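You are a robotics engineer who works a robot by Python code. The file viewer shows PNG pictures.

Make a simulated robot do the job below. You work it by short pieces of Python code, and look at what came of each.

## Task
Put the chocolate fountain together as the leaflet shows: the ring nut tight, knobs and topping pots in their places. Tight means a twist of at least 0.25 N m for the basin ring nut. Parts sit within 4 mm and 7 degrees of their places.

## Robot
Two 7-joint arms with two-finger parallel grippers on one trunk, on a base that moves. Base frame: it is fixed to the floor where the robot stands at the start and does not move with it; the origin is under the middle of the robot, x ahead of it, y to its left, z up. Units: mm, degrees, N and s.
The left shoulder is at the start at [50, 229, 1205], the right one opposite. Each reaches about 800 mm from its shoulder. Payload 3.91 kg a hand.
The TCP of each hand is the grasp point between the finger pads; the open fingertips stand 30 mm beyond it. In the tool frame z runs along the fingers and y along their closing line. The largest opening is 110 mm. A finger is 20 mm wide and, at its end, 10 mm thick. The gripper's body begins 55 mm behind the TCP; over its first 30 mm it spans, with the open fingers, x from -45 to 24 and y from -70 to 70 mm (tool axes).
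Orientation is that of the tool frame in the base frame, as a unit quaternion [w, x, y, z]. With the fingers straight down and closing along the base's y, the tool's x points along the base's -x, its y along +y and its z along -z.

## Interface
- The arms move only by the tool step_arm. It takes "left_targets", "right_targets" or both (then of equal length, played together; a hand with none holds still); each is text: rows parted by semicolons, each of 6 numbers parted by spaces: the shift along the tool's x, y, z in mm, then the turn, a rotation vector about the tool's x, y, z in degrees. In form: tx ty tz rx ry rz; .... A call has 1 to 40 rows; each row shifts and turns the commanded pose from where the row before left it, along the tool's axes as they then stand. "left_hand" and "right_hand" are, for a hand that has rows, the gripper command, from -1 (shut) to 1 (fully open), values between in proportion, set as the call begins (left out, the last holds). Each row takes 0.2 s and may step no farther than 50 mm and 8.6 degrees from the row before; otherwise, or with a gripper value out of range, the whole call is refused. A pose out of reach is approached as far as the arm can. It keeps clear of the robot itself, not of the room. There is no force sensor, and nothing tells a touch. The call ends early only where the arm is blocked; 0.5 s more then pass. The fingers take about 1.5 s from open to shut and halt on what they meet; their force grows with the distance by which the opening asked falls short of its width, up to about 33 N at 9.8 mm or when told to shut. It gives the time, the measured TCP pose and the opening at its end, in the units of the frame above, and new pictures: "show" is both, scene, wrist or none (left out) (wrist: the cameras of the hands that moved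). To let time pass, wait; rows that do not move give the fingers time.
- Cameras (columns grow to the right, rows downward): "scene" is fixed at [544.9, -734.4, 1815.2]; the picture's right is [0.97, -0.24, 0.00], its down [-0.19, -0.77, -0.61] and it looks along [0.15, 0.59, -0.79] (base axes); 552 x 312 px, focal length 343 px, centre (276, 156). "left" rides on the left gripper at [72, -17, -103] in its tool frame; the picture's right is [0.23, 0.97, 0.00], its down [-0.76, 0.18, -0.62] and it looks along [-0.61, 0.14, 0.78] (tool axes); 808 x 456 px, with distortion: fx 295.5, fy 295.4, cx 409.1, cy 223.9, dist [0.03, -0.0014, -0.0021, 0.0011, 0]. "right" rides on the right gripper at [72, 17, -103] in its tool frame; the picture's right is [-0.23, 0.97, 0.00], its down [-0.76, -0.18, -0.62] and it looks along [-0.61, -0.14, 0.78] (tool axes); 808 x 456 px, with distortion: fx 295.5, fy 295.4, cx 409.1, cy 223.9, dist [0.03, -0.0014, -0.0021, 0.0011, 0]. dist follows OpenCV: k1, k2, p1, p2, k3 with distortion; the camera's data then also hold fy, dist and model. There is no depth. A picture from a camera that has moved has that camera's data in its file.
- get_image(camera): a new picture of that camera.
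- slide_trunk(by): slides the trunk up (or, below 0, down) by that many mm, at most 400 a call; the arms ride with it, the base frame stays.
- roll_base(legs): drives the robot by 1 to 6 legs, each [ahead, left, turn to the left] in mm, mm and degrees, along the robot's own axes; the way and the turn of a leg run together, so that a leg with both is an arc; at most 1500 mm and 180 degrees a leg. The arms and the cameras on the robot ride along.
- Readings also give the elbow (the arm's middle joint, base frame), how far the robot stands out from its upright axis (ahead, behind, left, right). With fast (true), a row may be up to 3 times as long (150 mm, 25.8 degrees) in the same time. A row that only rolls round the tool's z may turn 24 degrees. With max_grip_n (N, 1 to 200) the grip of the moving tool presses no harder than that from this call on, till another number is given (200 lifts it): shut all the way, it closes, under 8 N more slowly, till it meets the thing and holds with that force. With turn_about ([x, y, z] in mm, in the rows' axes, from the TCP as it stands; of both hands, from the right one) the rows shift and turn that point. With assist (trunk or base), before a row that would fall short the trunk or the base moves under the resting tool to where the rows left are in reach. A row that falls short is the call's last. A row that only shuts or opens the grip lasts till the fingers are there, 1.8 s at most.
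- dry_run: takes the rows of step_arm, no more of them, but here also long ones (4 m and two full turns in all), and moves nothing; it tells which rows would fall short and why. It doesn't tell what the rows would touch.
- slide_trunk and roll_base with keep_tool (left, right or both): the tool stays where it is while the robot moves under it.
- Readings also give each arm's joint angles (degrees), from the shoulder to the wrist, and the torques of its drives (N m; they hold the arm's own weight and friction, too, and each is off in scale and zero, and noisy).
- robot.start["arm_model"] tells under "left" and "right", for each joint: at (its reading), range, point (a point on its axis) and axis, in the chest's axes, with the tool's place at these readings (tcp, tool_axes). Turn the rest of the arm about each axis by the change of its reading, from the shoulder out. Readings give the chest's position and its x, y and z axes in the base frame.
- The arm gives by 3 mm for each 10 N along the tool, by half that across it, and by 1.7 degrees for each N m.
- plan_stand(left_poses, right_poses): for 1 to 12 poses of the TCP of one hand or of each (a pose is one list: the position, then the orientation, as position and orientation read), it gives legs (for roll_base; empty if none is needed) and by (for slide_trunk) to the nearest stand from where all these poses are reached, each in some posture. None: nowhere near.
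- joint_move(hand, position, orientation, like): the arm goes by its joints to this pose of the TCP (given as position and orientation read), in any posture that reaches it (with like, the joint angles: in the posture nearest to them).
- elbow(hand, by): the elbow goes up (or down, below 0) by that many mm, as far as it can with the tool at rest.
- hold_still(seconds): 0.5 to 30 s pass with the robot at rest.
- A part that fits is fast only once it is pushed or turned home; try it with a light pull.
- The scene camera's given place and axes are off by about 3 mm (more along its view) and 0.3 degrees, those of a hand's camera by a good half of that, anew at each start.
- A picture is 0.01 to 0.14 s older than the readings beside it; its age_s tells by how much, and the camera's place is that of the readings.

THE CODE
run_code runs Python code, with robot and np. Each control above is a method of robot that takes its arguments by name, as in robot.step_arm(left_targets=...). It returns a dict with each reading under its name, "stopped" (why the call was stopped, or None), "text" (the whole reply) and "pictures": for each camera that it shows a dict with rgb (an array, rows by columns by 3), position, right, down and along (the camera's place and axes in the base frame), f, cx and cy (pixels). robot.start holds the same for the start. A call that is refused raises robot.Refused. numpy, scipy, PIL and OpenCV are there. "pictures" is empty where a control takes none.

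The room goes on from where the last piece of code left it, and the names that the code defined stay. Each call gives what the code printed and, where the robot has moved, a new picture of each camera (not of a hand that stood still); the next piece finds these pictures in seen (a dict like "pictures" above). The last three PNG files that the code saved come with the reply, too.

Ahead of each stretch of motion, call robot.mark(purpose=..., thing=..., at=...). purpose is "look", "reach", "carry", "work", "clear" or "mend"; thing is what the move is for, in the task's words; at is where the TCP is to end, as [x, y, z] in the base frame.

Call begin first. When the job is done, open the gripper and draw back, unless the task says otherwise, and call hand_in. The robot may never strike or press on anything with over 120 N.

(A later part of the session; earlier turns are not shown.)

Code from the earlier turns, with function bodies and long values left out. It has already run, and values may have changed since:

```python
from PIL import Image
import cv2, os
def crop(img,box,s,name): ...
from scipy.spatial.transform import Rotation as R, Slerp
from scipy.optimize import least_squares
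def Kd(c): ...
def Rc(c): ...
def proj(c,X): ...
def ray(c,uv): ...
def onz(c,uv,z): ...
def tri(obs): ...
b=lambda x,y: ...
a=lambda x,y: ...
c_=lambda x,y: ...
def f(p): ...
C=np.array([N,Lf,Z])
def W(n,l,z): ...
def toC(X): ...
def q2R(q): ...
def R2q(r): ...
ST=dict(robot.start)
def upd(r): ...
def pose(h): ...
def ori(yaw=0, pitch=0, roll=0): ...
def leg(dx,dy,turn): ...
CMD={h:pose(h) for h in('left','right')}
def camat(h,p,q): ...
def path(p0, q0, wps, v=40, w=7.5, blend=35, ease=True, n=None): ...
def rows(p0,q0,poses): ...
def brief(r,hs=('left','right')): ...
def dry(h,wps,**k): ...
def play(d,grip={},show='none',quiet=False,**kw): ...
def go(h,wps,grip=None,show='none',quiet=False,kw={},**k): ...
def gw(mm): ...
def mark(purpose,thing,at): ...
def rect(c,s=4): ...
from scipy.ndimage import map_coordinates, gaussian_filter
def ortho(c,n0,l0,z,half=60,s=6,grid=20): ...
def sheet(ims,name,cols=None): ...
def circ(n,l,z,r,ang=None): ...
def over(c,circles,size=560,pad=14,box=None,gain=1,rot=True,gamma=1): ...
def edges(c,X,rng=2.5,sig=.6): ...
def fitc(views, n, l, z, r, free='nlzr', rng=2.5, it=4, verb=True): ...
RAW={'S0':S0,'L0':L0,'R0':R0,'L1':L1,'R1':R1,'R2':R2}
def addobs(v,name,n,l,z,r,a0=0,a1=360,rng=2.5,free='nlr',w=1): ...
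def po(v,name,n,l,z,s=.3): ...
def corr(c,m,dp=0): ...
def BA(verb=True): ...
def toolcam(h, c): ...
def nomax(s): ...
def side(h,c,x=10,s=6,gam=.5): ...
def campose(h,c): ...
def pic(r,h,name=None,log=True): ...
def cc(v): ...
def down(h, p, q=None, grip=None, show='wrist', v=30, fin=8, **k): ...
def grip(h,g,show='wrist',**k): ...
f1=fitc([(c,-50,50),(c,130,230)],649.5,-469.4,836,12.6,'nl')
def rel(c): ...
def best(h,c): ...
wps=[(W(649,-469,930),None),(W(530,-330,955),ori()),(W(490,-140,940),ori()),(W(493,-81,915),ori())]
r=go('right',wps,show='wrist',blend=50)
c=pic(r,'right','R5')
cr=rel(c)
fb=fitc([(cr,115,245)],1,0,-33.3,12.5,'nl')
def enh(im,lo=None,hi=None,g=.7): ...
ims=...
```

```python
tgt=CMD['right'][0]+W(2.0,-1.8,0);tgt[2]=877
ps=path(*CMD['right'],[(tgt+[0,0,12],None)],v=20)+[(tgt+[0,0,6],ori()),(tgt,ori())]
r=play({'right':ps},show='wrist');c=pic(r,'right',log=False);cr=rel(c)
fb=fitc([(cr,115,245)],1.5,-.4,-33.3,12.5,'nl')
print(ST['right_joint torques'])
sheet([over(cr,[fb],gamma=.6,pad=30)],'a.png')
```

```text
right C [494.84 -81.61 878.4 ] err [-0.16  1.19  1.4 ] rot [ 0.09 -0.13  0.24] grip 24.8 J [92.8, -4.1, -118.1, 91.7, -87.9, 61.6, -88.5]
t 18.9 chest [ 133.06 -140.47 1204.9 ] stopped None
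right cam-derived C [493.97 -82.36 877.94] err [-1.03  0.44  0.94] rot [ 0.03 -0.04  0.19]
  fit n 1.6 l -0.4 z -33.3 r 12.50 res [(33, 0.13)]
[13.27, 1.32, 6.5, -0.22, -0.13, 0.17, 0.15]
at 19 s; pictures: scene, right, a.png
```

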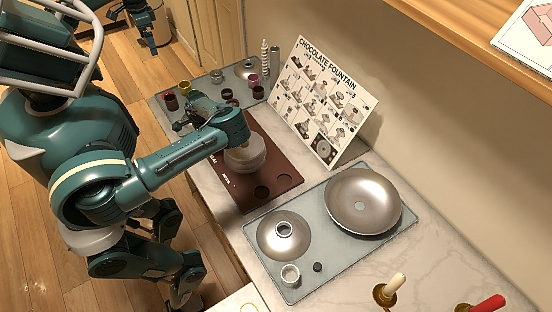

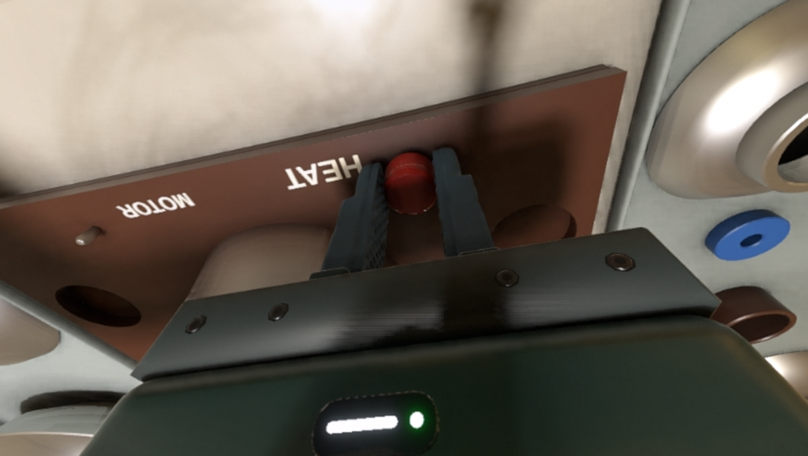

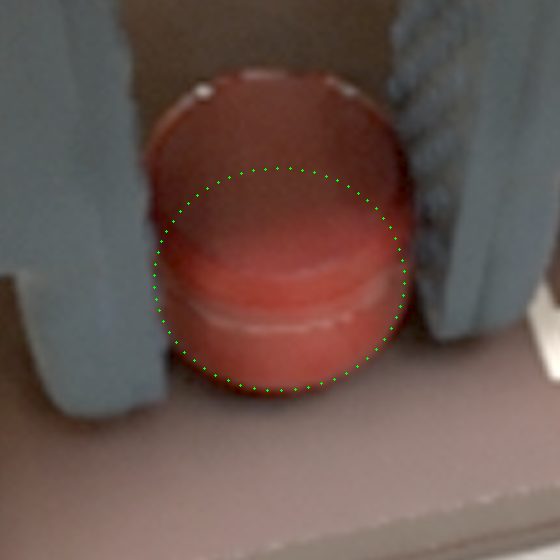

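```python
AM=robot.start['arm_model']
def fk(h,J,chest=None,axes=None):
    m=AM[h];P_=[np.array(p,float) for p in m['point']];A=[np.array(a,float)/np.linalg.norm(a) for a in m['axis']]
    Rm=np.eye(3);t=np.zeros(3);pts=[];ax=[]
    for i in range(7):
        p=Rm@P_[i]+t;a=Rm@A[i];pts.append(p);ax.append(a)
        Q=R.from_rotvec(a*np.radians(J[i]-m['at'][i])).as_matrix();Rm=Q@Rm;t=Q@(t-p)+p
    tcp=Rm@np.array(m['tcp'])+t;T=Rm@np.array(m['tool_axes']).T
    ch=np.array(ST['chest position'] if chest is None else chest);CA=np.array(ST['chest axes'] if axes is None else axes).T
    return ch+CA@tcp,CA@T,ch+np.array(pts)@CA.T,np.array(ax)@CA.T
def jac(h,J):
    tcp,T,pts,ax=fk(h,J);return np.vstack([np.cross(ax,(tcp-pts)/1000).T,ax.T])
def dforce(h,tau0):
    Jm=jac(h,ST[h+'_joint angles']);w=np.linalg.lstsq(Jm.T,np.array(ST[h+'_joint torques'])-tau0,rcond=None)[0]
    print('hand pushes: F',toC(w[:3]),'M',toC(w[3:]));return w
tau0=np.array(ST['right_joint torques'])
print(toC(fk('right',ST['right_joint angles'])[0]))
mark('work','red knob',W(495,-82,870))
t2=tgt.copy();t2[2]=864
r=play({'right':path(*CMD['right'],[(t2,None)],v=5,ease=False)},show='wrist');c=pic(r,'right',log=False);cr=rel(c)
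dforce('right',tau0)
fb=fitc([(cr,115,245)],1.5,-.4,-33.3,12.5,'nl')
sheet([over(cr,[fb],gamma=.6,pad=30)],'a.png')
```

```text
[494.01 -82.69 878.8 ]
right C [494.72 -81.04 870.6 ] err [-0.28  1.76  6.6 ] rot [ 0.09 -0.13  0.24] grip 24.8 J [91.7, -4.5, -118.7, 90.6, -88.5, 61.1, -88.8]
t 19.7 chest [ 132.84 -140.5  1204.6 ] stopped None
right cam-derived C [494.42 -83.18 870.56] err [-0.58 -0.38  6.56] rot [ 0.  -0.2  0.2]
hand pushes: F [  6.34   5.75 -21.78] M [-0.54  0.77  0.07]
  fit n 2.0 l -0.4 z -33.3 r 12.50 res [(33, 0.12)]
at 20 s; pictures: scene, right, a.png
```

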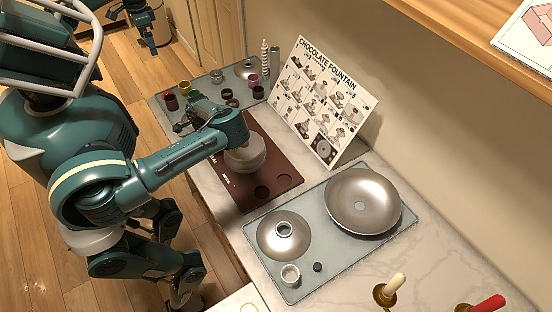

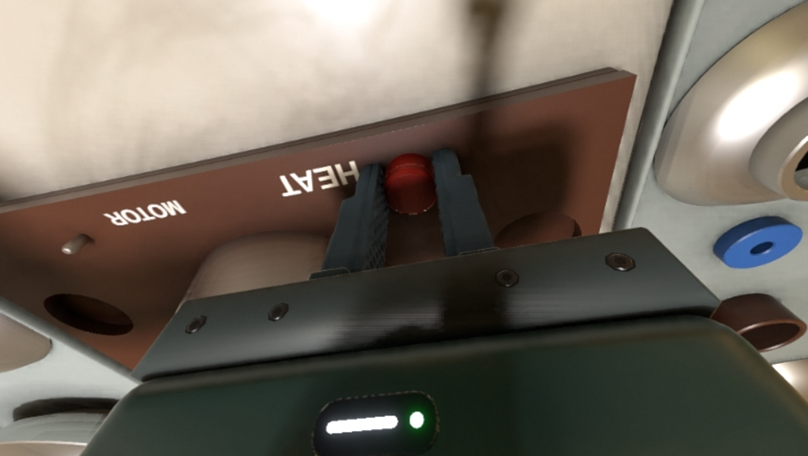

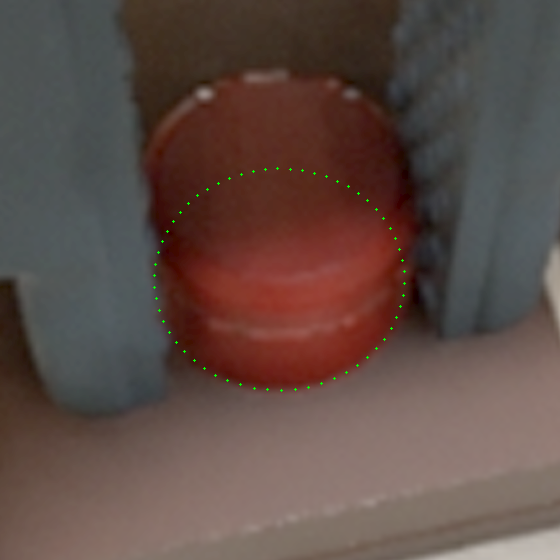

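```python
def shift(h,dn=0,dl=0,dz=0): return CMD[h][0]+W(dn,dl,dz)
mark('clear','red knob',W(495,-82,930))
r=play({'right':[(shift('right',dz=5.3),ori())]},quiet=True)
r=grip('right',gw(48),show='none',quiet=True)
mark('reach','black knob',W(564,-643,854))
wps=[(shift('right',dz=65),None),(W(500,-330,965),ori(-5)),(W(560,-620,960),ori(-25)),(W(564,-643,915),ori(-25))]
dry('right',wps)
print(robot.dry_run(right_targets=rows(*CMD['right'],path(*CMD['right'],wps[:-1]+[(W(564,-643,854),ori(0))])))['text'])
```

```text
18 every row is in reach
every row is in reach
at 21 s; pictures: scene, right
```

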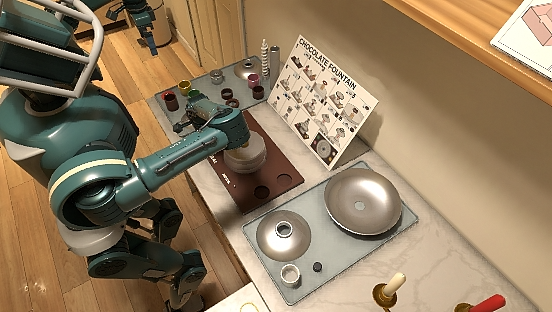

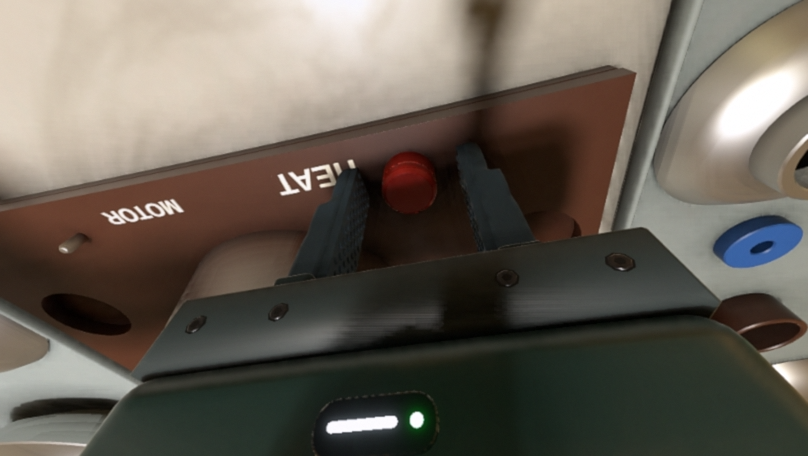

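```python
wps=[(shift('right',dn=-2,dz=75),None),(W(490,-330,960),ori(-8)),(W(560,-625,950),ori(-25)),(W(564,-643,905),ori(-25))]
r=go('right',wps,show='wrist',v=45,blend=45);c=pic(r,'right','R6')
f2=fitc([(c,-120,70)],564,-643,836,12.6,'nl');f3=fitc([(c,90,220)],564,-643,821,12.5,'nl')
sheet([over(c,[f2,f3],gamma=.6,pad=20)],'a.png')
```

```text
right C [ 562.4 -644.4  906.5] err [-1.6 -1.4  1.5] rot [ 0.21 -0.09 -0.17] grip 47.8 J [98.3, 68.7, -122.1, 81.2, -82.6, 66.4, -147.7]
t 24.8 chest [ 133.64 -139.72 1204.5 ] stopped None
right cam-derived C [ 561.34 -645.02  908.36] err [-2.66 -2.02  3.36] rot [ 0.2  -0.11 -0.11]
  fit n 565.6 l -643.5 z 836.0 r 12.60 res [(48, 0.12)]
  fit n 564.9 l -643.0 z 821.0 r 12.50 res [(33, 0.13)]
at 25 s; pictures: scene, right, a.png
```

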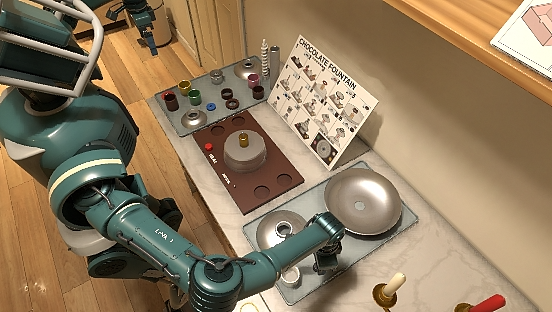

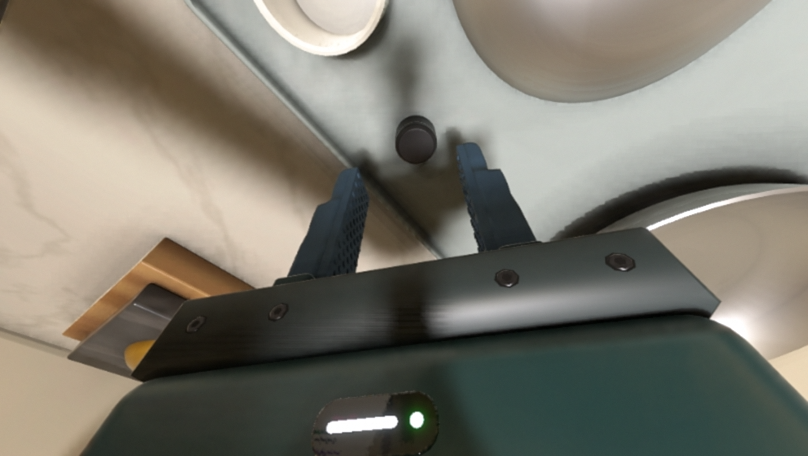

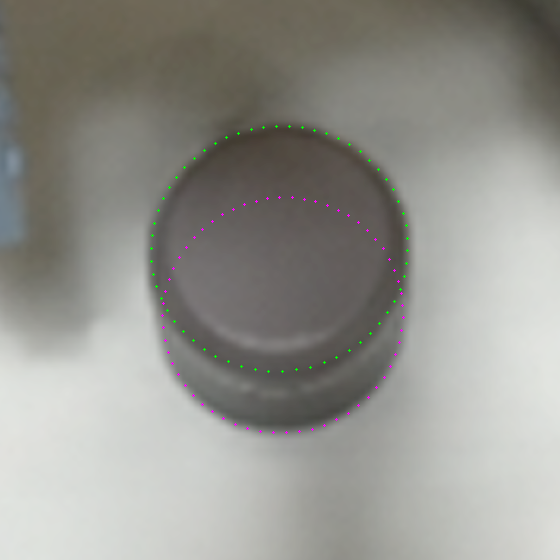

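```python
def est(h,c):
    f=fk(h,ST[h+'_joint angles'])[0];e=(c['tp']+pose(h)[0]+f)/3
    print('est',toC(e),'err',toC(e-CMD[h][0]),'fk-cam',toC(f-c['tp']));return e
r=down('right',W(566.2,-641.8,852.5));c=pic(r,'right');est('right',c)
r=grip('right',-1);c=pic(r,'right',log=False);e=est('right',c)
zk=821-e[2];print(zk)
mark('carry','black knob',W(493,-278,871))
wps=[(shift('right',dz=90),None),(W(500,-400,955),ori(-10)),(W(491,-277.5,925),ori(0))]
r=go('right',wps,show='wrist',blend=50);c=pic(r,'right','R7');cr=rel(c);est('right',c)
fb=fitc([(cr,115,245)],1,0,zk,12.5,'nl')
print(fitc([c],559.1,-342.2,837,26.6,'nl'))
sheet([over(cr,[fb],gamma=.6,pad=30),enh(ortho(c,497,-279,837,15,18,5),10,140)],'a.png')
```

```text
right C [ 565.53 -641.47  853.2 ] err [-0.67  0.33  0.7 ] rot [ 0.17 -0.19 -0.29] grip 48.1 J [90.2, 64.6, -122.1, 76.3, -81.3, 58.9, -148.5]
t 25.9 chest [ 133.48 -139.56 1204.5 ] stopped None
right cam-derived C [ 565.45 -644.14  854.97] err [-0.75 -2.34  2.47] rot [ 0.13 -0.17 -0.21]
est [ 565.73 -642.2   853.77] err [-0.47 -0.4   1.27] fk-cam [ 0.77  3.16 -1.84]
right C [ 567.12 -640.85  853.3 ] err [0.92 0.95 0.8 ] rot [-0.09 -0.21 -0.29] grip 25.1 J [90.3, 64.6, -122.2, 76.5, -81.6, 58.9, -148.1]
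t 26.7 chest [ 133.48 -139.56 1204.5 ] stopped None
right cam-derived C [ 566.31 -641.61  854.88] err [0.11 0.19 2.38] rot [-0.06 -0.13 -0.36]
est [ 566.53 -641.06  853.82] err [0.33 0.74 1.32] fk-cam [-0.16  0.89 -1.62]
-32.816254731042704
right C [ 490.47 -274.82  923.4 ] err [-0.53  2.68 -1.6 ] rot [-0.13 -0.09  0.01] grip 25.1 J [96.1, 34.5, -115.3, 118.6, -96.3, 68.7, -98.7]
t 29.8 chest [ 133.51 -139.78 1204.1 ] stopped None
right cam-derived C [ 490.15 -274.38  923.4 ] err [-0.85  3.12 -1.6 ] rot [-0.17 -0.2  -0.09]
est [ 490.4  -274.37  922.84] err [-0.6   3.13 -2.16] fk-cam [ 0.44  0.48 -1.68]
  fit n -0.1 l -0.4 z -32.8 r 12.50 res [(33, 0.16)]
  fit n 559.3 l -343.1 z 837.0 r 26.60 res [(51, 0.12)]
(np.float64(559.3164964319864), np.float64(-343.0576327790236), 837, 26.6)
at 30 s; pictures: scene, right, a.png
```

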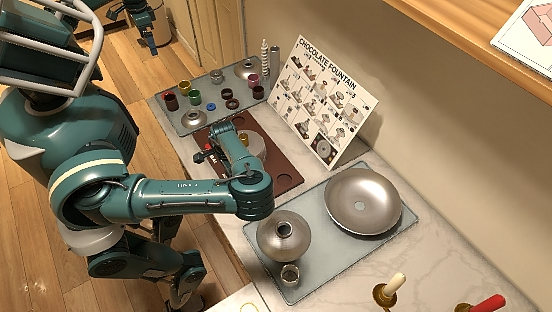

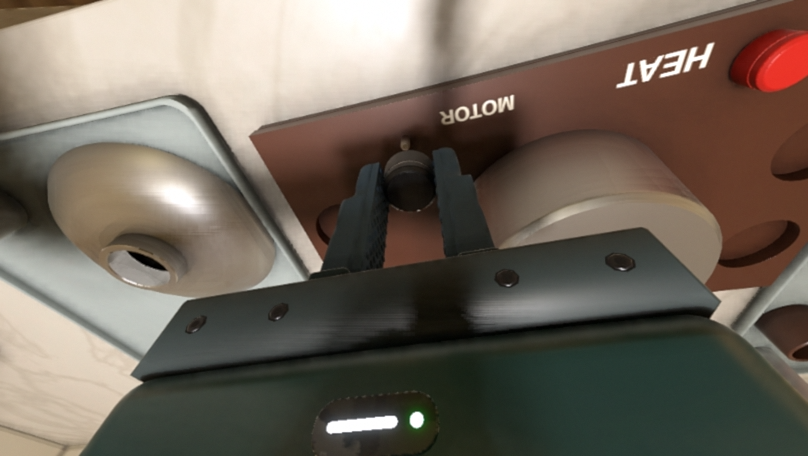

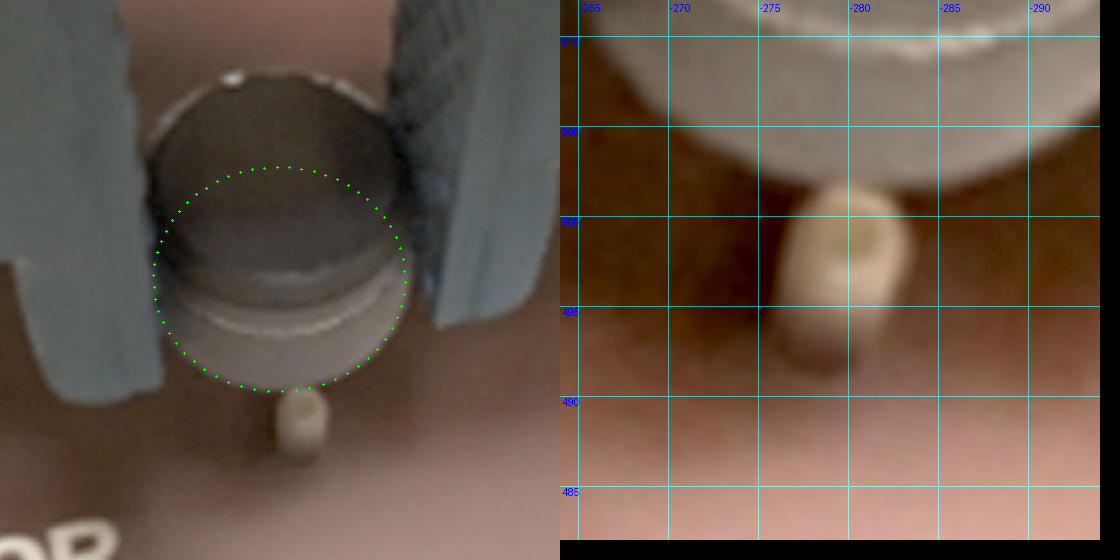

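```python
r=down('right',W(493.9,-279.0,888),v=20);c=pic(r,'right');e=est('right',c)
print(fitc([(c,150,330)],559.1,-342.2,837,26.6,'nl'))
```

```text
right C [ 492.45 -276.46  888.2 ] err [-1.45  2.54  0.2 ] rot [-0.13 -0.09  0.01] grip 25.1 J [91.8, 33.5, -117.5, 115.9, -101.0, 65.8, -98.5]
t 30.9 chest [ 133.73 -139.75 1204.1 ] stopped None
right cam-derived C [ 492.02 -276.73  888.56] err [-1.88  2.27  0.56] rot [-0.22 -0.15  0.  ]
est [ 492.24 -276.28  887.59] err [-1.66  2.72 -0.41] fk-cam [ 0.23  1.07 -2.55]
  fit n 561.1 l -344.1 z 837.0 r 26.60 res [(26, 0.1)]
(np.float64(561.0772878978485), np.float64(-344.0572212354409), 837, 26.6)
at 31 s; pictures: scene, right
```

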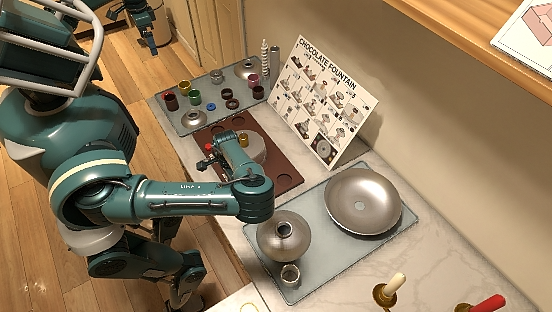

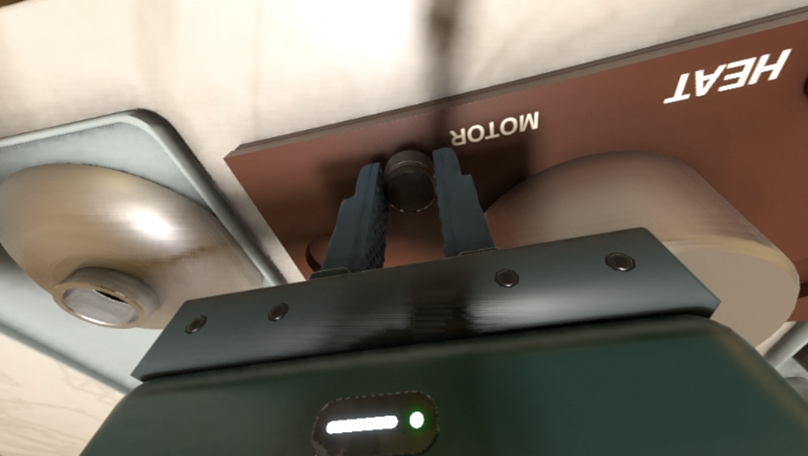

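```python
def oshift(c0,c1,n,l,z,half=20,s=4):
    A=[gaussian_filter(np.array(ortho(x,n,l,z,half,s,0).convert('L')).astype(np.float32),1.5) for x in(c0,c1)]
    Wm=np.eye(2,3,dtype=np.float32)
    cc_,Wm=cv2.findTransformECC(A[0],A[1],Wm,cv2.MOTION_TRANSLATION,(3,200,1e-6))
    return -Wm[1,2]/s,-Wm[0,2]/s,cc_
print(oshift(cc('R7'),c,487,-232,837,14))
tau0=np.array(ST['right_joint torques'])
p1=shift('right',1.6,-1.7,-2)
r=play({'right':[(p1,ori()),(p1-[0,0,4],ori()),(p1-[0,0,8],ori())]},show='wrist');c=pic(r,'right',log=False);e=est('right',c);dforce('right',tau0)
```

```text
(np.float32(0.9283879), np.float32(0.40530038), 0.9590330563889193)
right C [ 495.24 -278.8   879.  ] err [-0.26  1.9   1.  ] rot [ 0.11 -0.02  0.13] grip 25.1 J [90.7, 33.8, -117.9, 114.8, -101.8, 64.7, -99.5]
t 32.0 chest [ 133.55 -139.37 1204.1 ] stopped None
right cam-derived C [ 493.18 -279.78  878.32] err [-2.32  0.92  0.32] rot [ 0.2  -0.06  0.1 ]
est [ 494.43 -278.84  878.22] err [-1.07  1.86  0.22] fk-cam [ 1.69  1.84 -0.98]
hand pushes: F [ 4.28 -2.28 -3.31] M [-0.29  0.64  0.07]
at 32 s; pictures: scene, right
```

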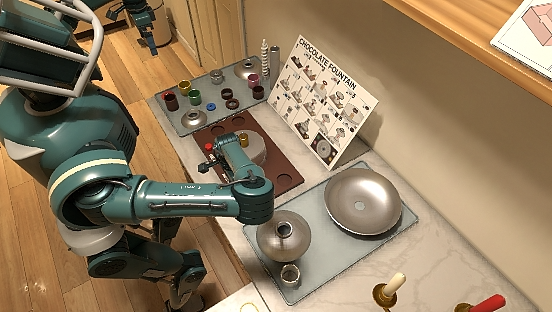

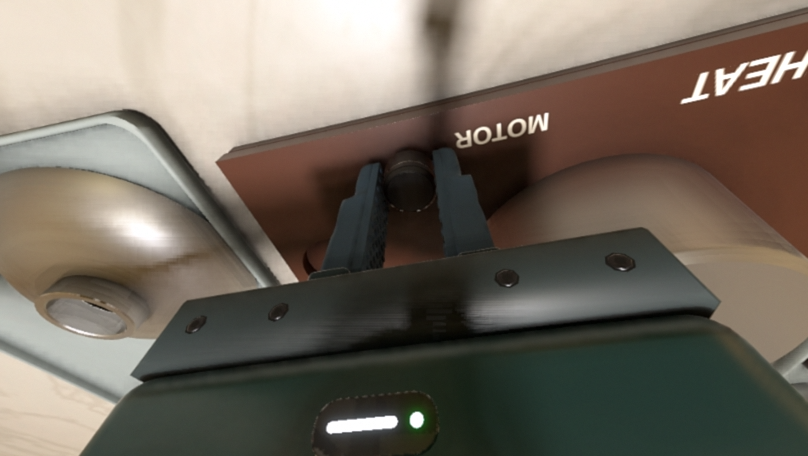

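```python
mark('work','black knob',W(494,-278,870))
t2=CMD['right'][0].copy();t2[2]=863.5
r=play({'right':path(*CMD['right'],[(t2,None)],v=5,ease=False)},show='wrist');c=pic(r,'right',log=False);e=est('right',c);dforce('right',tau0)
if e[2]<871.5:
    mark('clear','black knob',W(494,-278,930))
    r=play({'right':[(shift('right',dz=6),ori())]},quiet=True)
    r=grip('right',gw(74),show='none',quiet=True)
    mark('reach','white pot',W(480,-625.5,873))
    wps=[(shift('right',dn=-3,dz=75),None),(W(480,-590,960),ori(-25)),(W(481,-624.5,930),ori(-25))]
    dry('right',wps)
    r=go('right',wps,show='wrist',v=45,blend=45);c=pic(r,'right','R8');est('right',c)
    f2=fitc([(c,-120,70)],480,-625.5,867,25.5,'nlr');f3=fitc([(c,100,210)],480,-625.5,821,24,'nlr')
    sheet([over(c,[f2,f3],pad=20)],'a.png')
```

```text
right C [ 494.45 -278.63  870.3 ] err [-1.05  2.07  6.8 ] rot [ 0.06 -0.36  0.13] grip 25.1 J [89.6, 33.4, -118.4, 114.0, -103.1, 64.1, -99.2]
t 32.9 chest [ 132.25 -139.77 1205.6 ] stopped None
right cam-derived C [ 493.42 -280.08  871.52] err [-2.08  0.62  8.02] rot [ 0.04 -0.26  0.06]
est [ 494.06 -279.22  870.65] err [-1.44  1.48  7.15] fk-cam [ 0.88  1.14 -1.37]
hand pushes: F [ -0.16  -3.81 -16.46] M [ 0.23 -0.17  0.1 ]
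12 every row is in reach
right C [ 480.45 -625.87  928.5 ] err [-0.55 -1.37 -1.5 ] rot [ 0.26  0.02 -0.29] grip 74.1 J [99.8, 85.9, -116.6, 103.4, -93.1, 73.5, -139.8]
t 36.8 chest [ 133.58 -139.28 1207.  ] stopped None
right cam-derived C [ 480.4  -626.08  929.73] err [-0.6  -1.58 -0.27] rot [ 0.23 -0.01 -0.33]
est [ 480.14 -625.64  928.92] err [-0.86 -1.14 -1.08] fk-cam [-0.83  1.11 -1.19]
  fit n 482.3 l -627.1 z 867.0 r 24.62 res [(43, 0.26)]
  fit n 483.4 l -626.3 z 821.0 r 26.54 res [(28, 0.06)]
at 37 s; pictures: scene, right, a.png
```

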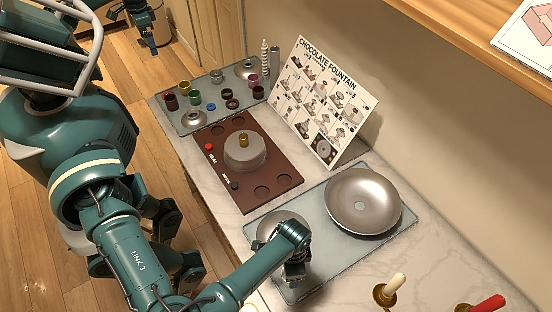

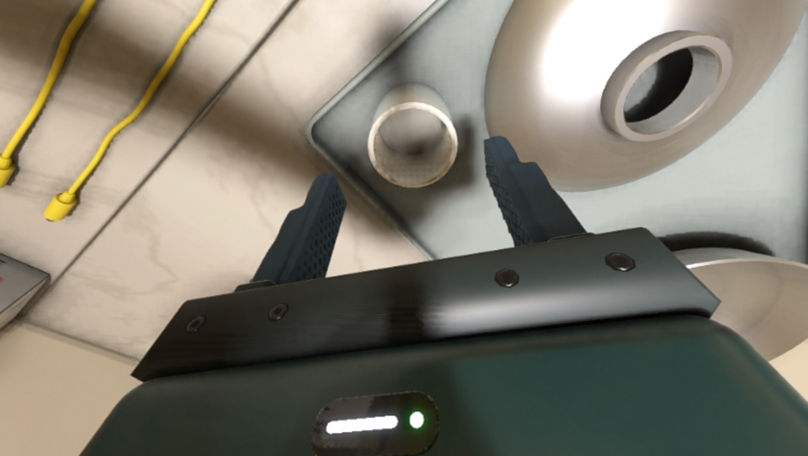

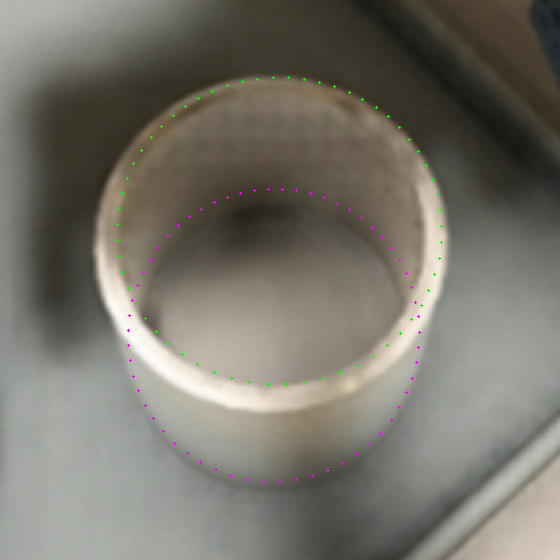

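```python
f2=fitc([c],481,-625.5,866,26.3,'nlr',rng=1.2);fi=fitc([c],481,-625.5,866,23.2,'nlr',rng=1.2)
im0=over(c,[f2,fi,(f2[0],f2[1],821,26)],pad=20)
r=down('right',W(481.3,-624.7,873));c=pic(r,'right');est('right',c)
r=grip('right',-1);c=pic(r,'right',log=False);e=est('right',c)
zb=821-e[2];print(zb)
mark('carry','white topping pot',W(649,-342.5,881))
wps=[(shift('right',dz=85),None),(W(620,-400,960),ori(-5)),(W(647,-342.5,940),ori(0))]
r=go('right',wps,show='wrist',blend=50);c=pic(r,'right','R9');cr=rel(c);est('right',c)
fb=fitc([(cr,125,235)],0,0,zb,26,'nl');ft=fitc([(cr,125,235)],0,0,zb+45,23.2,'nl')
fw=fitc([(c,110,250)],649.3,-342.8,837,26.6,'nl')
sheet([im0,over(cr,[fb,ft,(fb[0],fb[1],zb+45,26)],pad=20),over(c,[fw],pad=20,gamma=.7)],'a.png')
```

```text
fit n 482.2 l -625.3 z 866.0 r 26.66 res [(90, 0.05)]
  fit n 482.1 l -625.3 z 866.0 r 23.39 res [(78, 0.06)]
right C [ 482.37 -624.63  871.4 ] err [ 1.07  0.07 -1.6 ] rot [ 0.11 -0.04 -0.29] grip 74.1 J [92.3, 81.5, -119.6, 99.1, -94.2, 62.9, -139.1]
t 38.0 chest [ 133.49 -139.24 1207.  ] stopped None
right cam-derived C [ 481.51 -625.62  871.84] err [ 0.21 -0.92 -1.16] rot [ 0.04 -0.07 -0.34]
est [ 481.92 -624.89  871.77] err [ 0.62 -0.19 -1.23] fk-cam [0.36 1.2  0.24]
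right C [ 482.37 -624.63  871.5 ] err [ 1.07  0.07 -1.5 ] rot [ 0.11 -0.04 -0.29] grip 51.2 J [92.3, 81.5, -119.6, 99.2, -94.3, 62.9, -139.0]
t 39.2 chest [ 133.49 -139.24 1207.  ] stopped None
right cam-derived C [ 481.54 -625.64  871.86] err [ 0.24 -0.94 -1.14] rot [ 0.03 -0.08 -0.34]
est [ 481.92 -624.77  871.82] err [ 0.62 -0.07 -1.18] fk-cam [0.31 1.6  0.23]
-50.81779106026988
right C [ 646.09 -343.74  940.8 ] err [-0.91 -1.24  0.8 ] rot [ 0.11 -0.02 -0.21] grip 51.2 J [94.1, 33.0, -109.9, 83.9, -84.4, 72.8, -133.2]
t 42.1 chest [ 133.29 -139.81 1204.3 ] stopped None
right cam-derived C [ 644.92 -344.69  940.84] err [-2.08 -2.19  0.84] rot [ 0.13  0.09 -0.35]
est [ 645.46 -343.66  940.63] err [-1.54 -1.16  0.63] fk-cam [ 0.43  2.14 -0.58]
  fit n -1.1 l -0.4 z -50.8 r 26.00 res [(28, 0.13)]
  fit n -0.4 l -0.5 z -5.8 r 23.20 res [(28, 0.11)]
  fit n 649.2 l -344.5 z 837.0 r 26.60 res [(34, 0.06)]
at 42 s; pictures: scene, right, a.png
```

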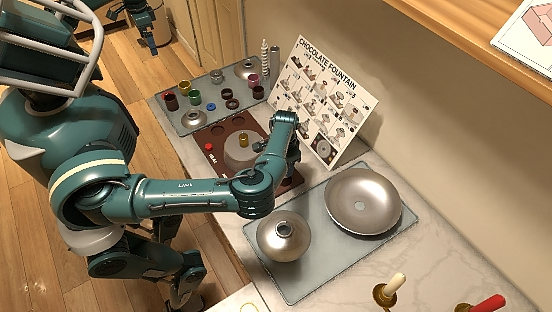

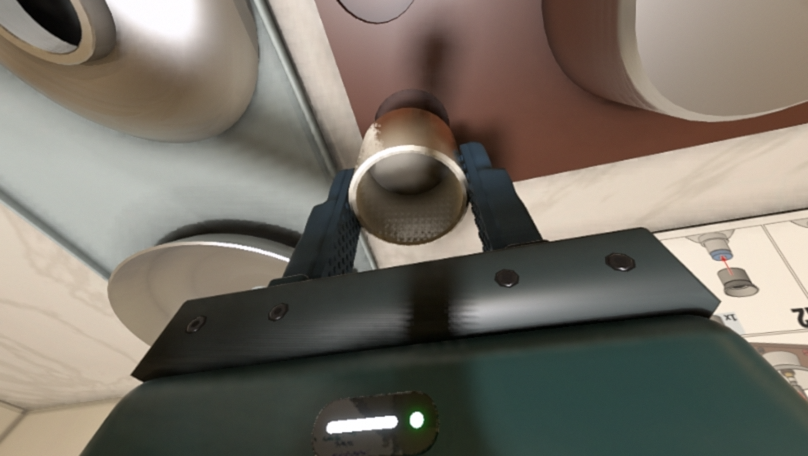

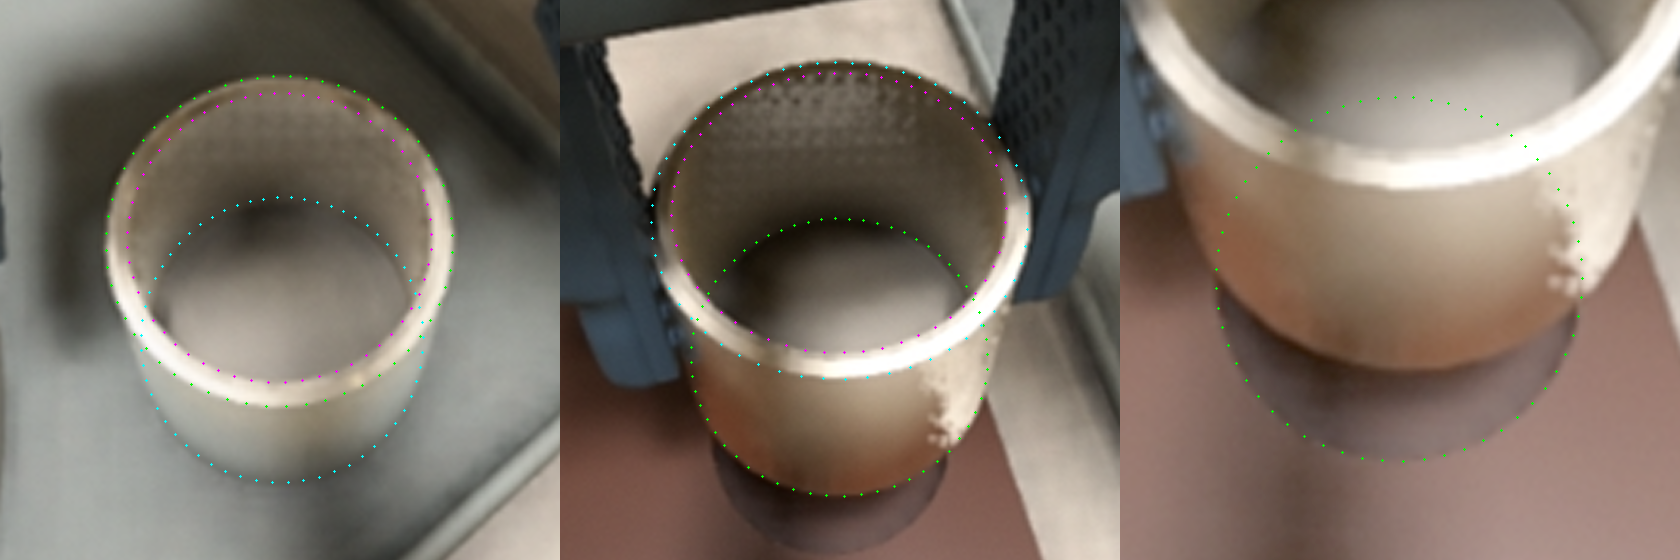

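```python
def est_(h,c): return (c['tp']+pose(h)[0]+fk(h,ST[h+'_joint angles'])[0])/3
def lower(h,c,dn,dl,z1,z2,q=None,v=20,step=4,gain=.9):
    # shift by (dn,dl) from where picture c was taken, pause at z1, correct, go on to z2 (true heights)
    e0=est_(h,c);T=e0+W(dn,dl,0);T[2]=z1;err=e0-CMD[h][0]
    q=q if q is not None else CMD[h][1]
    r=play({h:path(*CMD[h],[(T-.8*err,q)],v=v)},show='wrist',quiet=True);c1=pic(r,h,log=False);e1=est_(h,c1)
    d=(T-e1)*gain;print('miss',toC(e1-T));tau0=np.array(ST[h+'_joint torques'])
    p1=CMD[h][0]+[d[0],d[1],0];zc=z2-(e1[2]-CMD[h][0][2]);n=int(np.ceil(abs(p1[2]-zc)/step))
    ps=[(np.r_[p1[:2],z],q) for z in np.linspace(p1[2]-.5,zc,n+1)]
    r=play({h:ps},show='wrist');c2=pic(r,h,log=False);e2=est(h,c2);print('asked z',z2,'got',round(e2[2],1),'xy miss',toC(e2-T)[:2]);dforce(h,tau0)
    return c2,e2
c,e=lower('right',c,5.1,.6,891,879.5)
```

```text
right cam-derived C [ 653.3  -341.99  890.48] err [ 1.51  0.14 -0.01] rot [ 0.11  0.15 -0.46]
miss [4.18 1.38 0.19]
right C [ 650.85 -342.53  886.6 ] err [2.82 0.85 7.8 ] rot [ 0.04  0.23 -0.46] grip 51.2 J [88.5, 30.0, -112.3, 78.2, -86.1, 67.4, -134.9]
t 44.7 chest [ 133.19 -140.41 1204.6 ] stopped None
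right cam-derived C [ 651.07 -343.49  886.2 ] err [ 3.04 -0.11  7.4 ] rot [ 0.09  0.22 -0.35]
est [ 651.03 -343.17  885.96] err [3.   0.21 7.16] fk-cam [ 0.09  0.   -1.11]
asked z 879.5 got 886.0 xy miss [ 0.47 -0.11]
hand pushes: F [ -4.07   1.38 -15.42] M [-0.2  -0.98 -0.06]
at 45 s; pictures: scene, right
```

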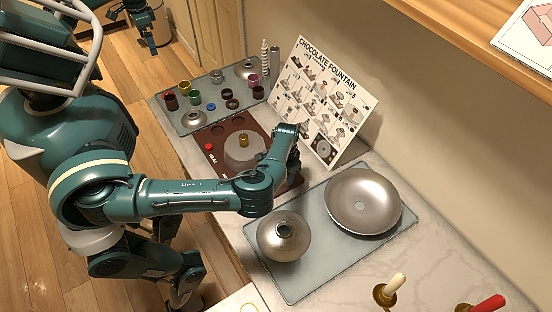

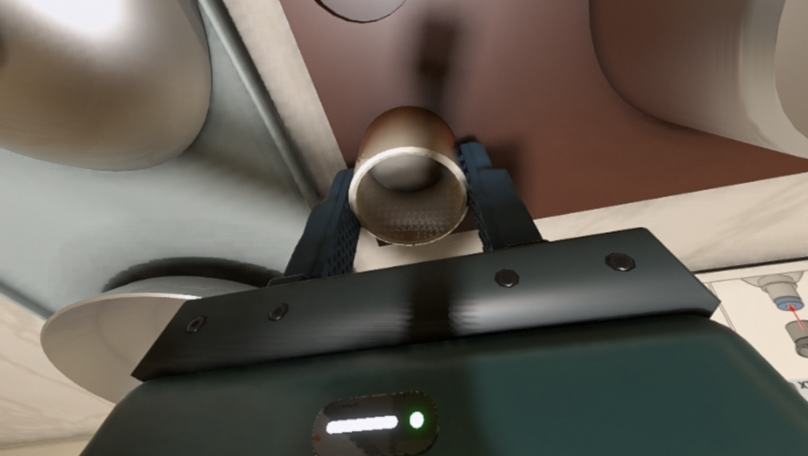

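```python
cr=rel(c)
fb2=fitc([(cr,125,235)],-2,0,zb,26,'nl');ft2=fitc([cr],0,0,zb+45,23,'nlz')
c9=cc('R9');c9['tp']=campose('right',RAW['R9'])[0];ft1=fitc([rel(c9)],0,0,zb+45,23,'nlz')
print(fitc([(c,-40,40)],559.3,-342.8,837,26.6,'nl'),fitc([(c9,-60,60)],559.3,-342.8,837,26.6,'nl'))
sheet([over(cr,[fb2,ft2],pad=20,size=700,gamma=.7),enh(ortho(c,640,-343,837,45,8,10))],'a.png')
```

```text
fit n -2.0 l -0.5 z -50.8 r 26.00 res [(26, 0.13)]
  fit n -1.5 l -0.1 z -2.2 r 23.00 res [(82, 0.23)]
  fit n -1.3 l -0.2 z -4.2 r 23.00 res [(80, 0.11)]
  fit n 560.0 l -342.1 z 837.0 r 26.60 res [(17, 0.13)]
  fit n 559.2 l -342.6 z 837.0 r 26.60 res [(24, 0.15)]
(np.float64(559.9583443294619), np.float64(-342.1141421015292), 837, 26.6) (np.float64(559.1662581237763), np.float64(-342.61006233556617), 837, 26.6)
at 45 s; pictures: a.png
```

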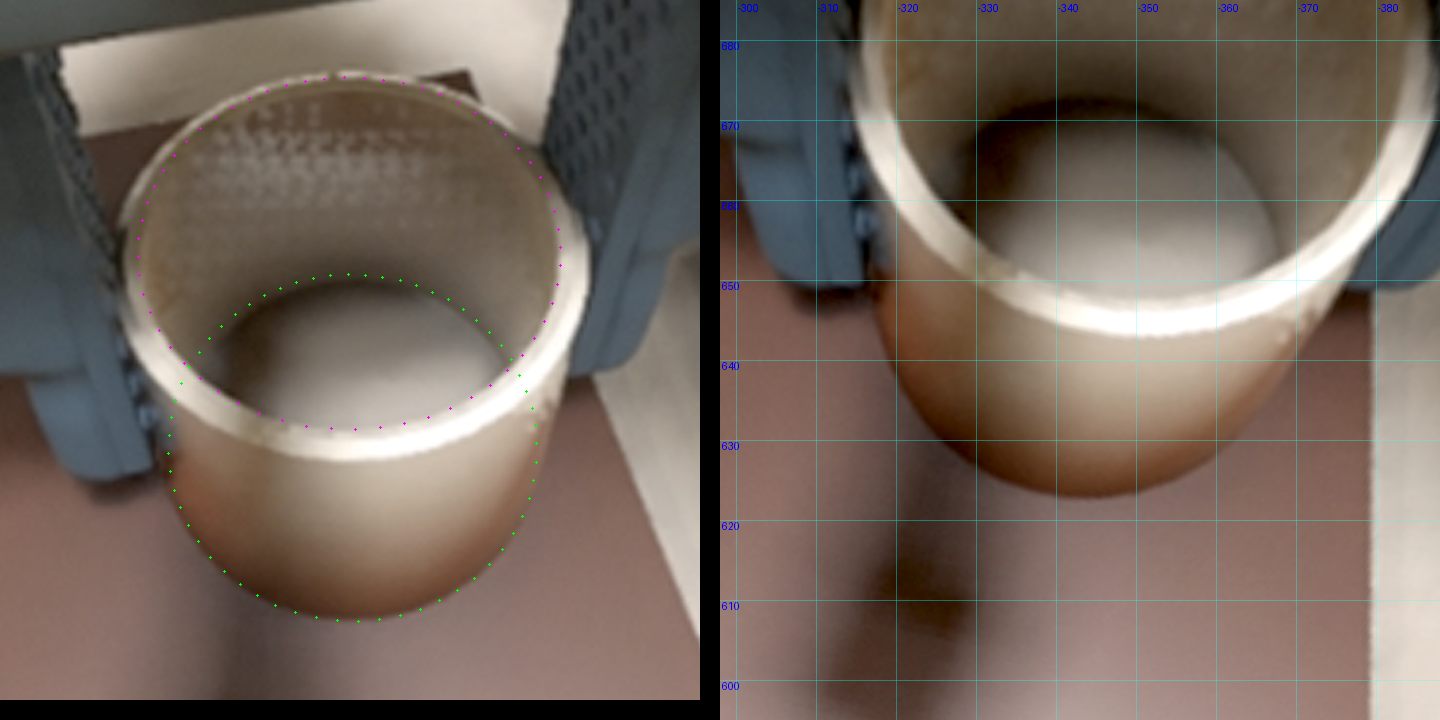

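```python
mark('carry','white topping pot',W(652,-343,880))
p0=CMD['right'][0];q=CMD['right'][1]
tau0=np.array(ST['right_joint torques'])
r=play({'right':[(p0+W(.8,0,5),q),(p0+W(1.7,0,5),q),(p0+W(1.7,0,2),q),(p0+W(1.5,0,0),q)]},show='wrist');c=pic(r,'right',log=False);e=est('right',c);dforce('right',tau0)
```

```text
right C [ 651.07 -342.5   886.3 ] err [1.54 0.88 7.5 ] rot [ 0.04  0.23 -0.23] grip 51.4 J [88.4, 30.0, -112.2, 78.2, -86.3, 67.3, -134.9]
t 45.8 chest [ 133.28 -140.44 1204.6 ] stopped None
right cam-derived C [ 651.25 -343.33  885.9 ] err [1.73 0.04 7.09] rot [ 0.1   0.14 -0.32]
est [ 651.33 -343.02  885.63] err [1.8  0.35 6.83] fk-cam [ 0.41  0.09 -1.2 ]
hand pushes: F [-2.13 -0.81  1.95] M [-0.25 -0.31 -0.03]
at 46 s; pictures: scene
```

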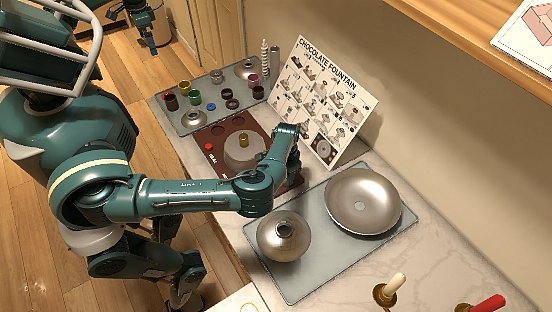

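```python
cr=rel(c)
fb2=fitc([(cr,125,235)],-2,0,zb,26,'nl');ft2=fitc([cr],0,0,zb+45,23,'nlz')
print(fitc([(c,-40,40)],559.3,-342.8,837,26.6,'nl'))
def fit3(c,p,nrm,r,arcs=((0,360),),rng=2,free_r=False,it=4):
    # tilted circle of known radius: centre and normal, counter axes
    x=np.r_[p,nrm[0],nrm[1]].astype(float)
    def pts(x,ang):
        Q=R.from_rotvec([-x[4],x[3],0]);a=np.radians(ang)
        return (x[:3]+Q.apply(np.c_[r*np.cos(a),r*np.sin(a),0*a]))@C
    for i in range(it):
        D=[]
        for a0,a1 in arcs:
            ang=np.arange(a0,a1,4.);e,nn,ok,g=edges(c,pts(x,ang),rng if i<2 else 1.2);D.append((ang[ok],e[ok],nn[ok]))
        f=lambda x:np.concatenate([((proj(c,pts(x,a))-e)*nn).sum(1) for a,e,nn in D])
        s=least_squares(f,x,loss='cauchy',f_scale=.3);x=s.x
    print('  centre',x[:3],'tilt n,l deg',np.degrees(x[3:]),'res',np.median(np.abs(s.fun)).round(2),len(s.fun));return x,pts(x,np.arange(0,360,6.))
x1,p1=fit3(cr,[0,0,-5],[0,0],25.7,((-60,60),(100,260)));x0,p0_=fit3(rel(c9),[0,0,-5],[0,0],25.7,((-60,60),(100,260)))
sheet([over(cr,[p1,fb2],pad=20,size=600,gamma=.7),over(rel(c9),[p0_],pad=40,size=600,gamma=.7),enh(ortho(c,630,-343,837,30,10,5))],'a.png')
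```

```text
fit n -2.4 l -0.5 z -50.8 r 26.00 res [(28, 0.17)]
  fit n -1.0 l -0.2 z -3.0 r 23.00 res [(79, 0.15)]
  fit n 559.9 l -342.1 z 837.0 r 26.60 res [(17, 0.12)]
(np.float64(559.8752173838285), np.float64(-342.07180797282786), 837, 26.6)
  centre [-2.8   0.26 -1.89] tilt n,l deg [ 4.67 -1.54] res 0.12 70
  centre [ 0.03  0.34 -6.42] tilt n,l deg [-0.03  3.4 ] res 0.09 55
at 46 s; pictures: a.png
```

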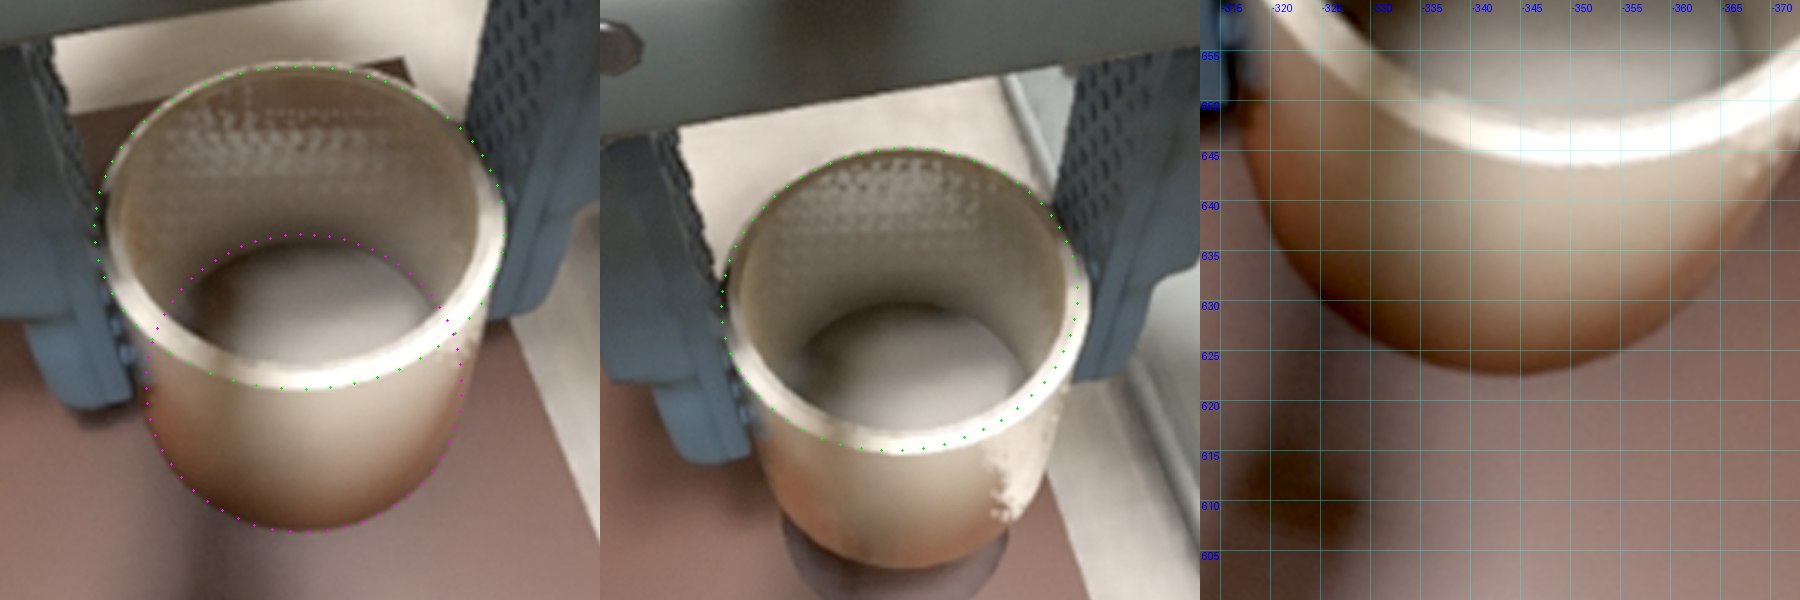

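```python
mark('mend','white topping pot',W(650,-343,880))
p0=CMD['right'][0];q=ori(0,3)
r=play({'right':[(p0+W(0,0,7),ori()),(p0+W(-.8,0,12),ori(0,1.5)),(p0+W(-1.3,0,13.5),q)]},show='wrist');c=pic(r,'right',log=False);e=est('right',c)
print(fitc([(c,-40,40)],559.3,-342.8,837,26.6,'nl'))
sheet([enh(ortho(c,630,-343,837,30,14,5))],'a.png')
```

```text
right C [ 649.38 -344.03  894.  ] err [ 1.15 -0.65  1.7 ] rot [ 0.2  -0.05 -0.43] grip 51.4 J [90.0, 32.4, -112.7, 83.4, -89.6, 65.3, -131.2]
t 46.8 chest [ 134.79 -141.28 1205.9 ] stopped None
right cam-derived C [ 646.96 -343.99  894.03] err [-1.27 -0.62  1.73] rot [ 0.22  0.01 -0.31]
est [ 648.39 -344.35  894.13] err [ 0.16 -0.98  1.82] fk-cam [ 1.87 -1.04  0.32]
  fit n 559.4 l -343.4 z 837.0 r 26.60 res [(17, 0.36)]
(np.float64(559.3946870936459), np.float64(-343.42182688041356), 837, 26.6)
at 47 s; pictures: scene, right, a.png
```

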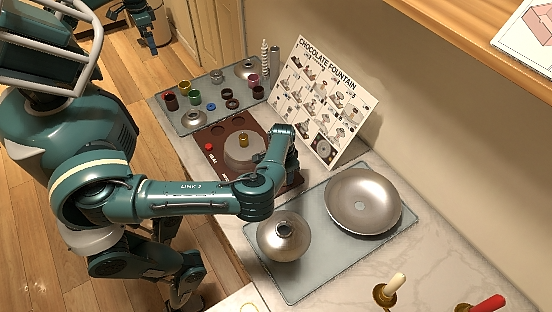

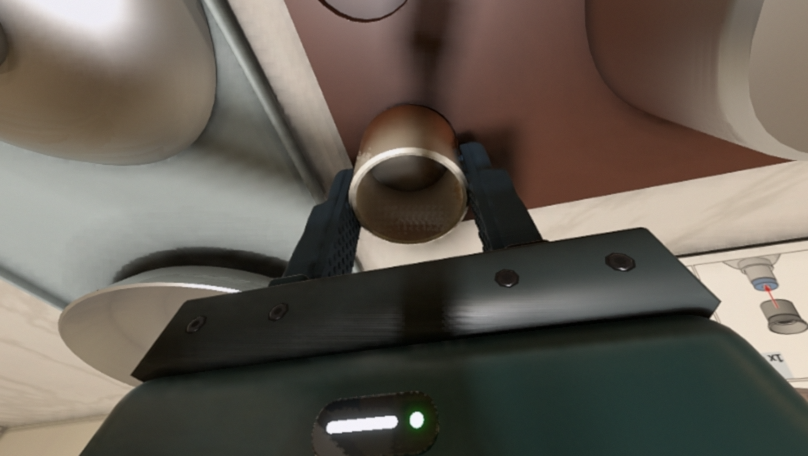

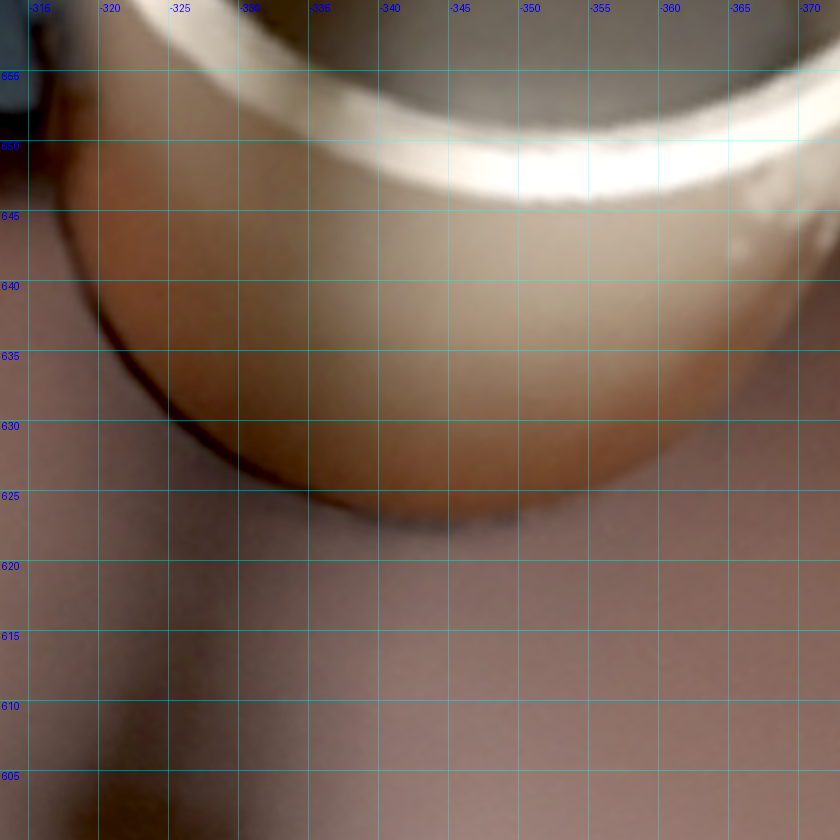

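```python
def fitb(cs,x0,model,free=(0,1,2,3,4),rng=2,it=4,verb=True):
    # body of revolution: x = foot centre n,l,z, tilt towards n, tilt towards l (deg); model: (r,h,a0,a1[,view index])
    cs=cs if isinstance(cs,list) else [cs];x=np.array(x0,float);free=list(free)
    def pts(x,r,h,ang):
        Q=R.from_rotvec([-x[4],x[3],0],degrees=True);a=np.radians(ang)
        return (x[:3]+Q.apply(np.c_[r*np.cos(a),r*np.sin(a),0*a+h]))@C
    for i in range(it):
        D=[]
        for m in model:
            cv=cs[m[4] if len(m)>4 else 0];ang=np.arange(m[2],m[3],4.);e,nn,ok,g=edges(cv,pts(x,m[0],m[1],ang),rng if i<2 else min(rng,1.2))
            if ok.sum()>1: D.append((cv,m[0],m[1],ang[ok],e[ok],nn[ok]))
        def f(p):
            y=x.copy();y[free]=p
            return np.concatenate([((proj(cv,pts(y,r,h,a))-e)*nn).sum(1) for cv,r,h,a,e,nn in D])
        s=least_squares(f,x[free],loss='cauchy',f_scale=.3);x[free]=s.x
    if verb: print('  body',x,'res',np.median(np.abs(s.fun)).round(2),len(s.fun))
    return x,[pts(x,m[0],m[1],np.arange(m[2],m[3],5.)) for m in model]
POT=[(25.8,45,120,240),(22.7,45,100,260),(25.8,45,-50,50),(25.8,0,130,230)]
xa,pa=fitb(rel(c9),[-.8,-.4,-50.8,0,0],POT)
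xb,pb=fitb(c,[646,-344.4,843,2,0],POT,rng=3)
print(xb[:3]-toC(c['tp']))
fw=fitc([(c,100,190)],648.6,-343.5,837,26.6,'nl',rng=.8)
sheet([over(rel(c9),pa,pad=20,size=700,gamma=.7),over(c,pb+[fw],pad=20,size=700,gamma=.7)],'a.png')
```

```text
body [ -1.57  -0.4  -49.69   0.06   0.09] res 0.08 119
  body [ 645.45 -343.52  844.91    0.3    -0.84] res 0.17 118
[ -1.51   0.47 -49.12]
  fit n 649.1 l -343.6 z 837.0 r 26.60 res [(22, 0.18)]
at 47 s; pictures: a.png
```

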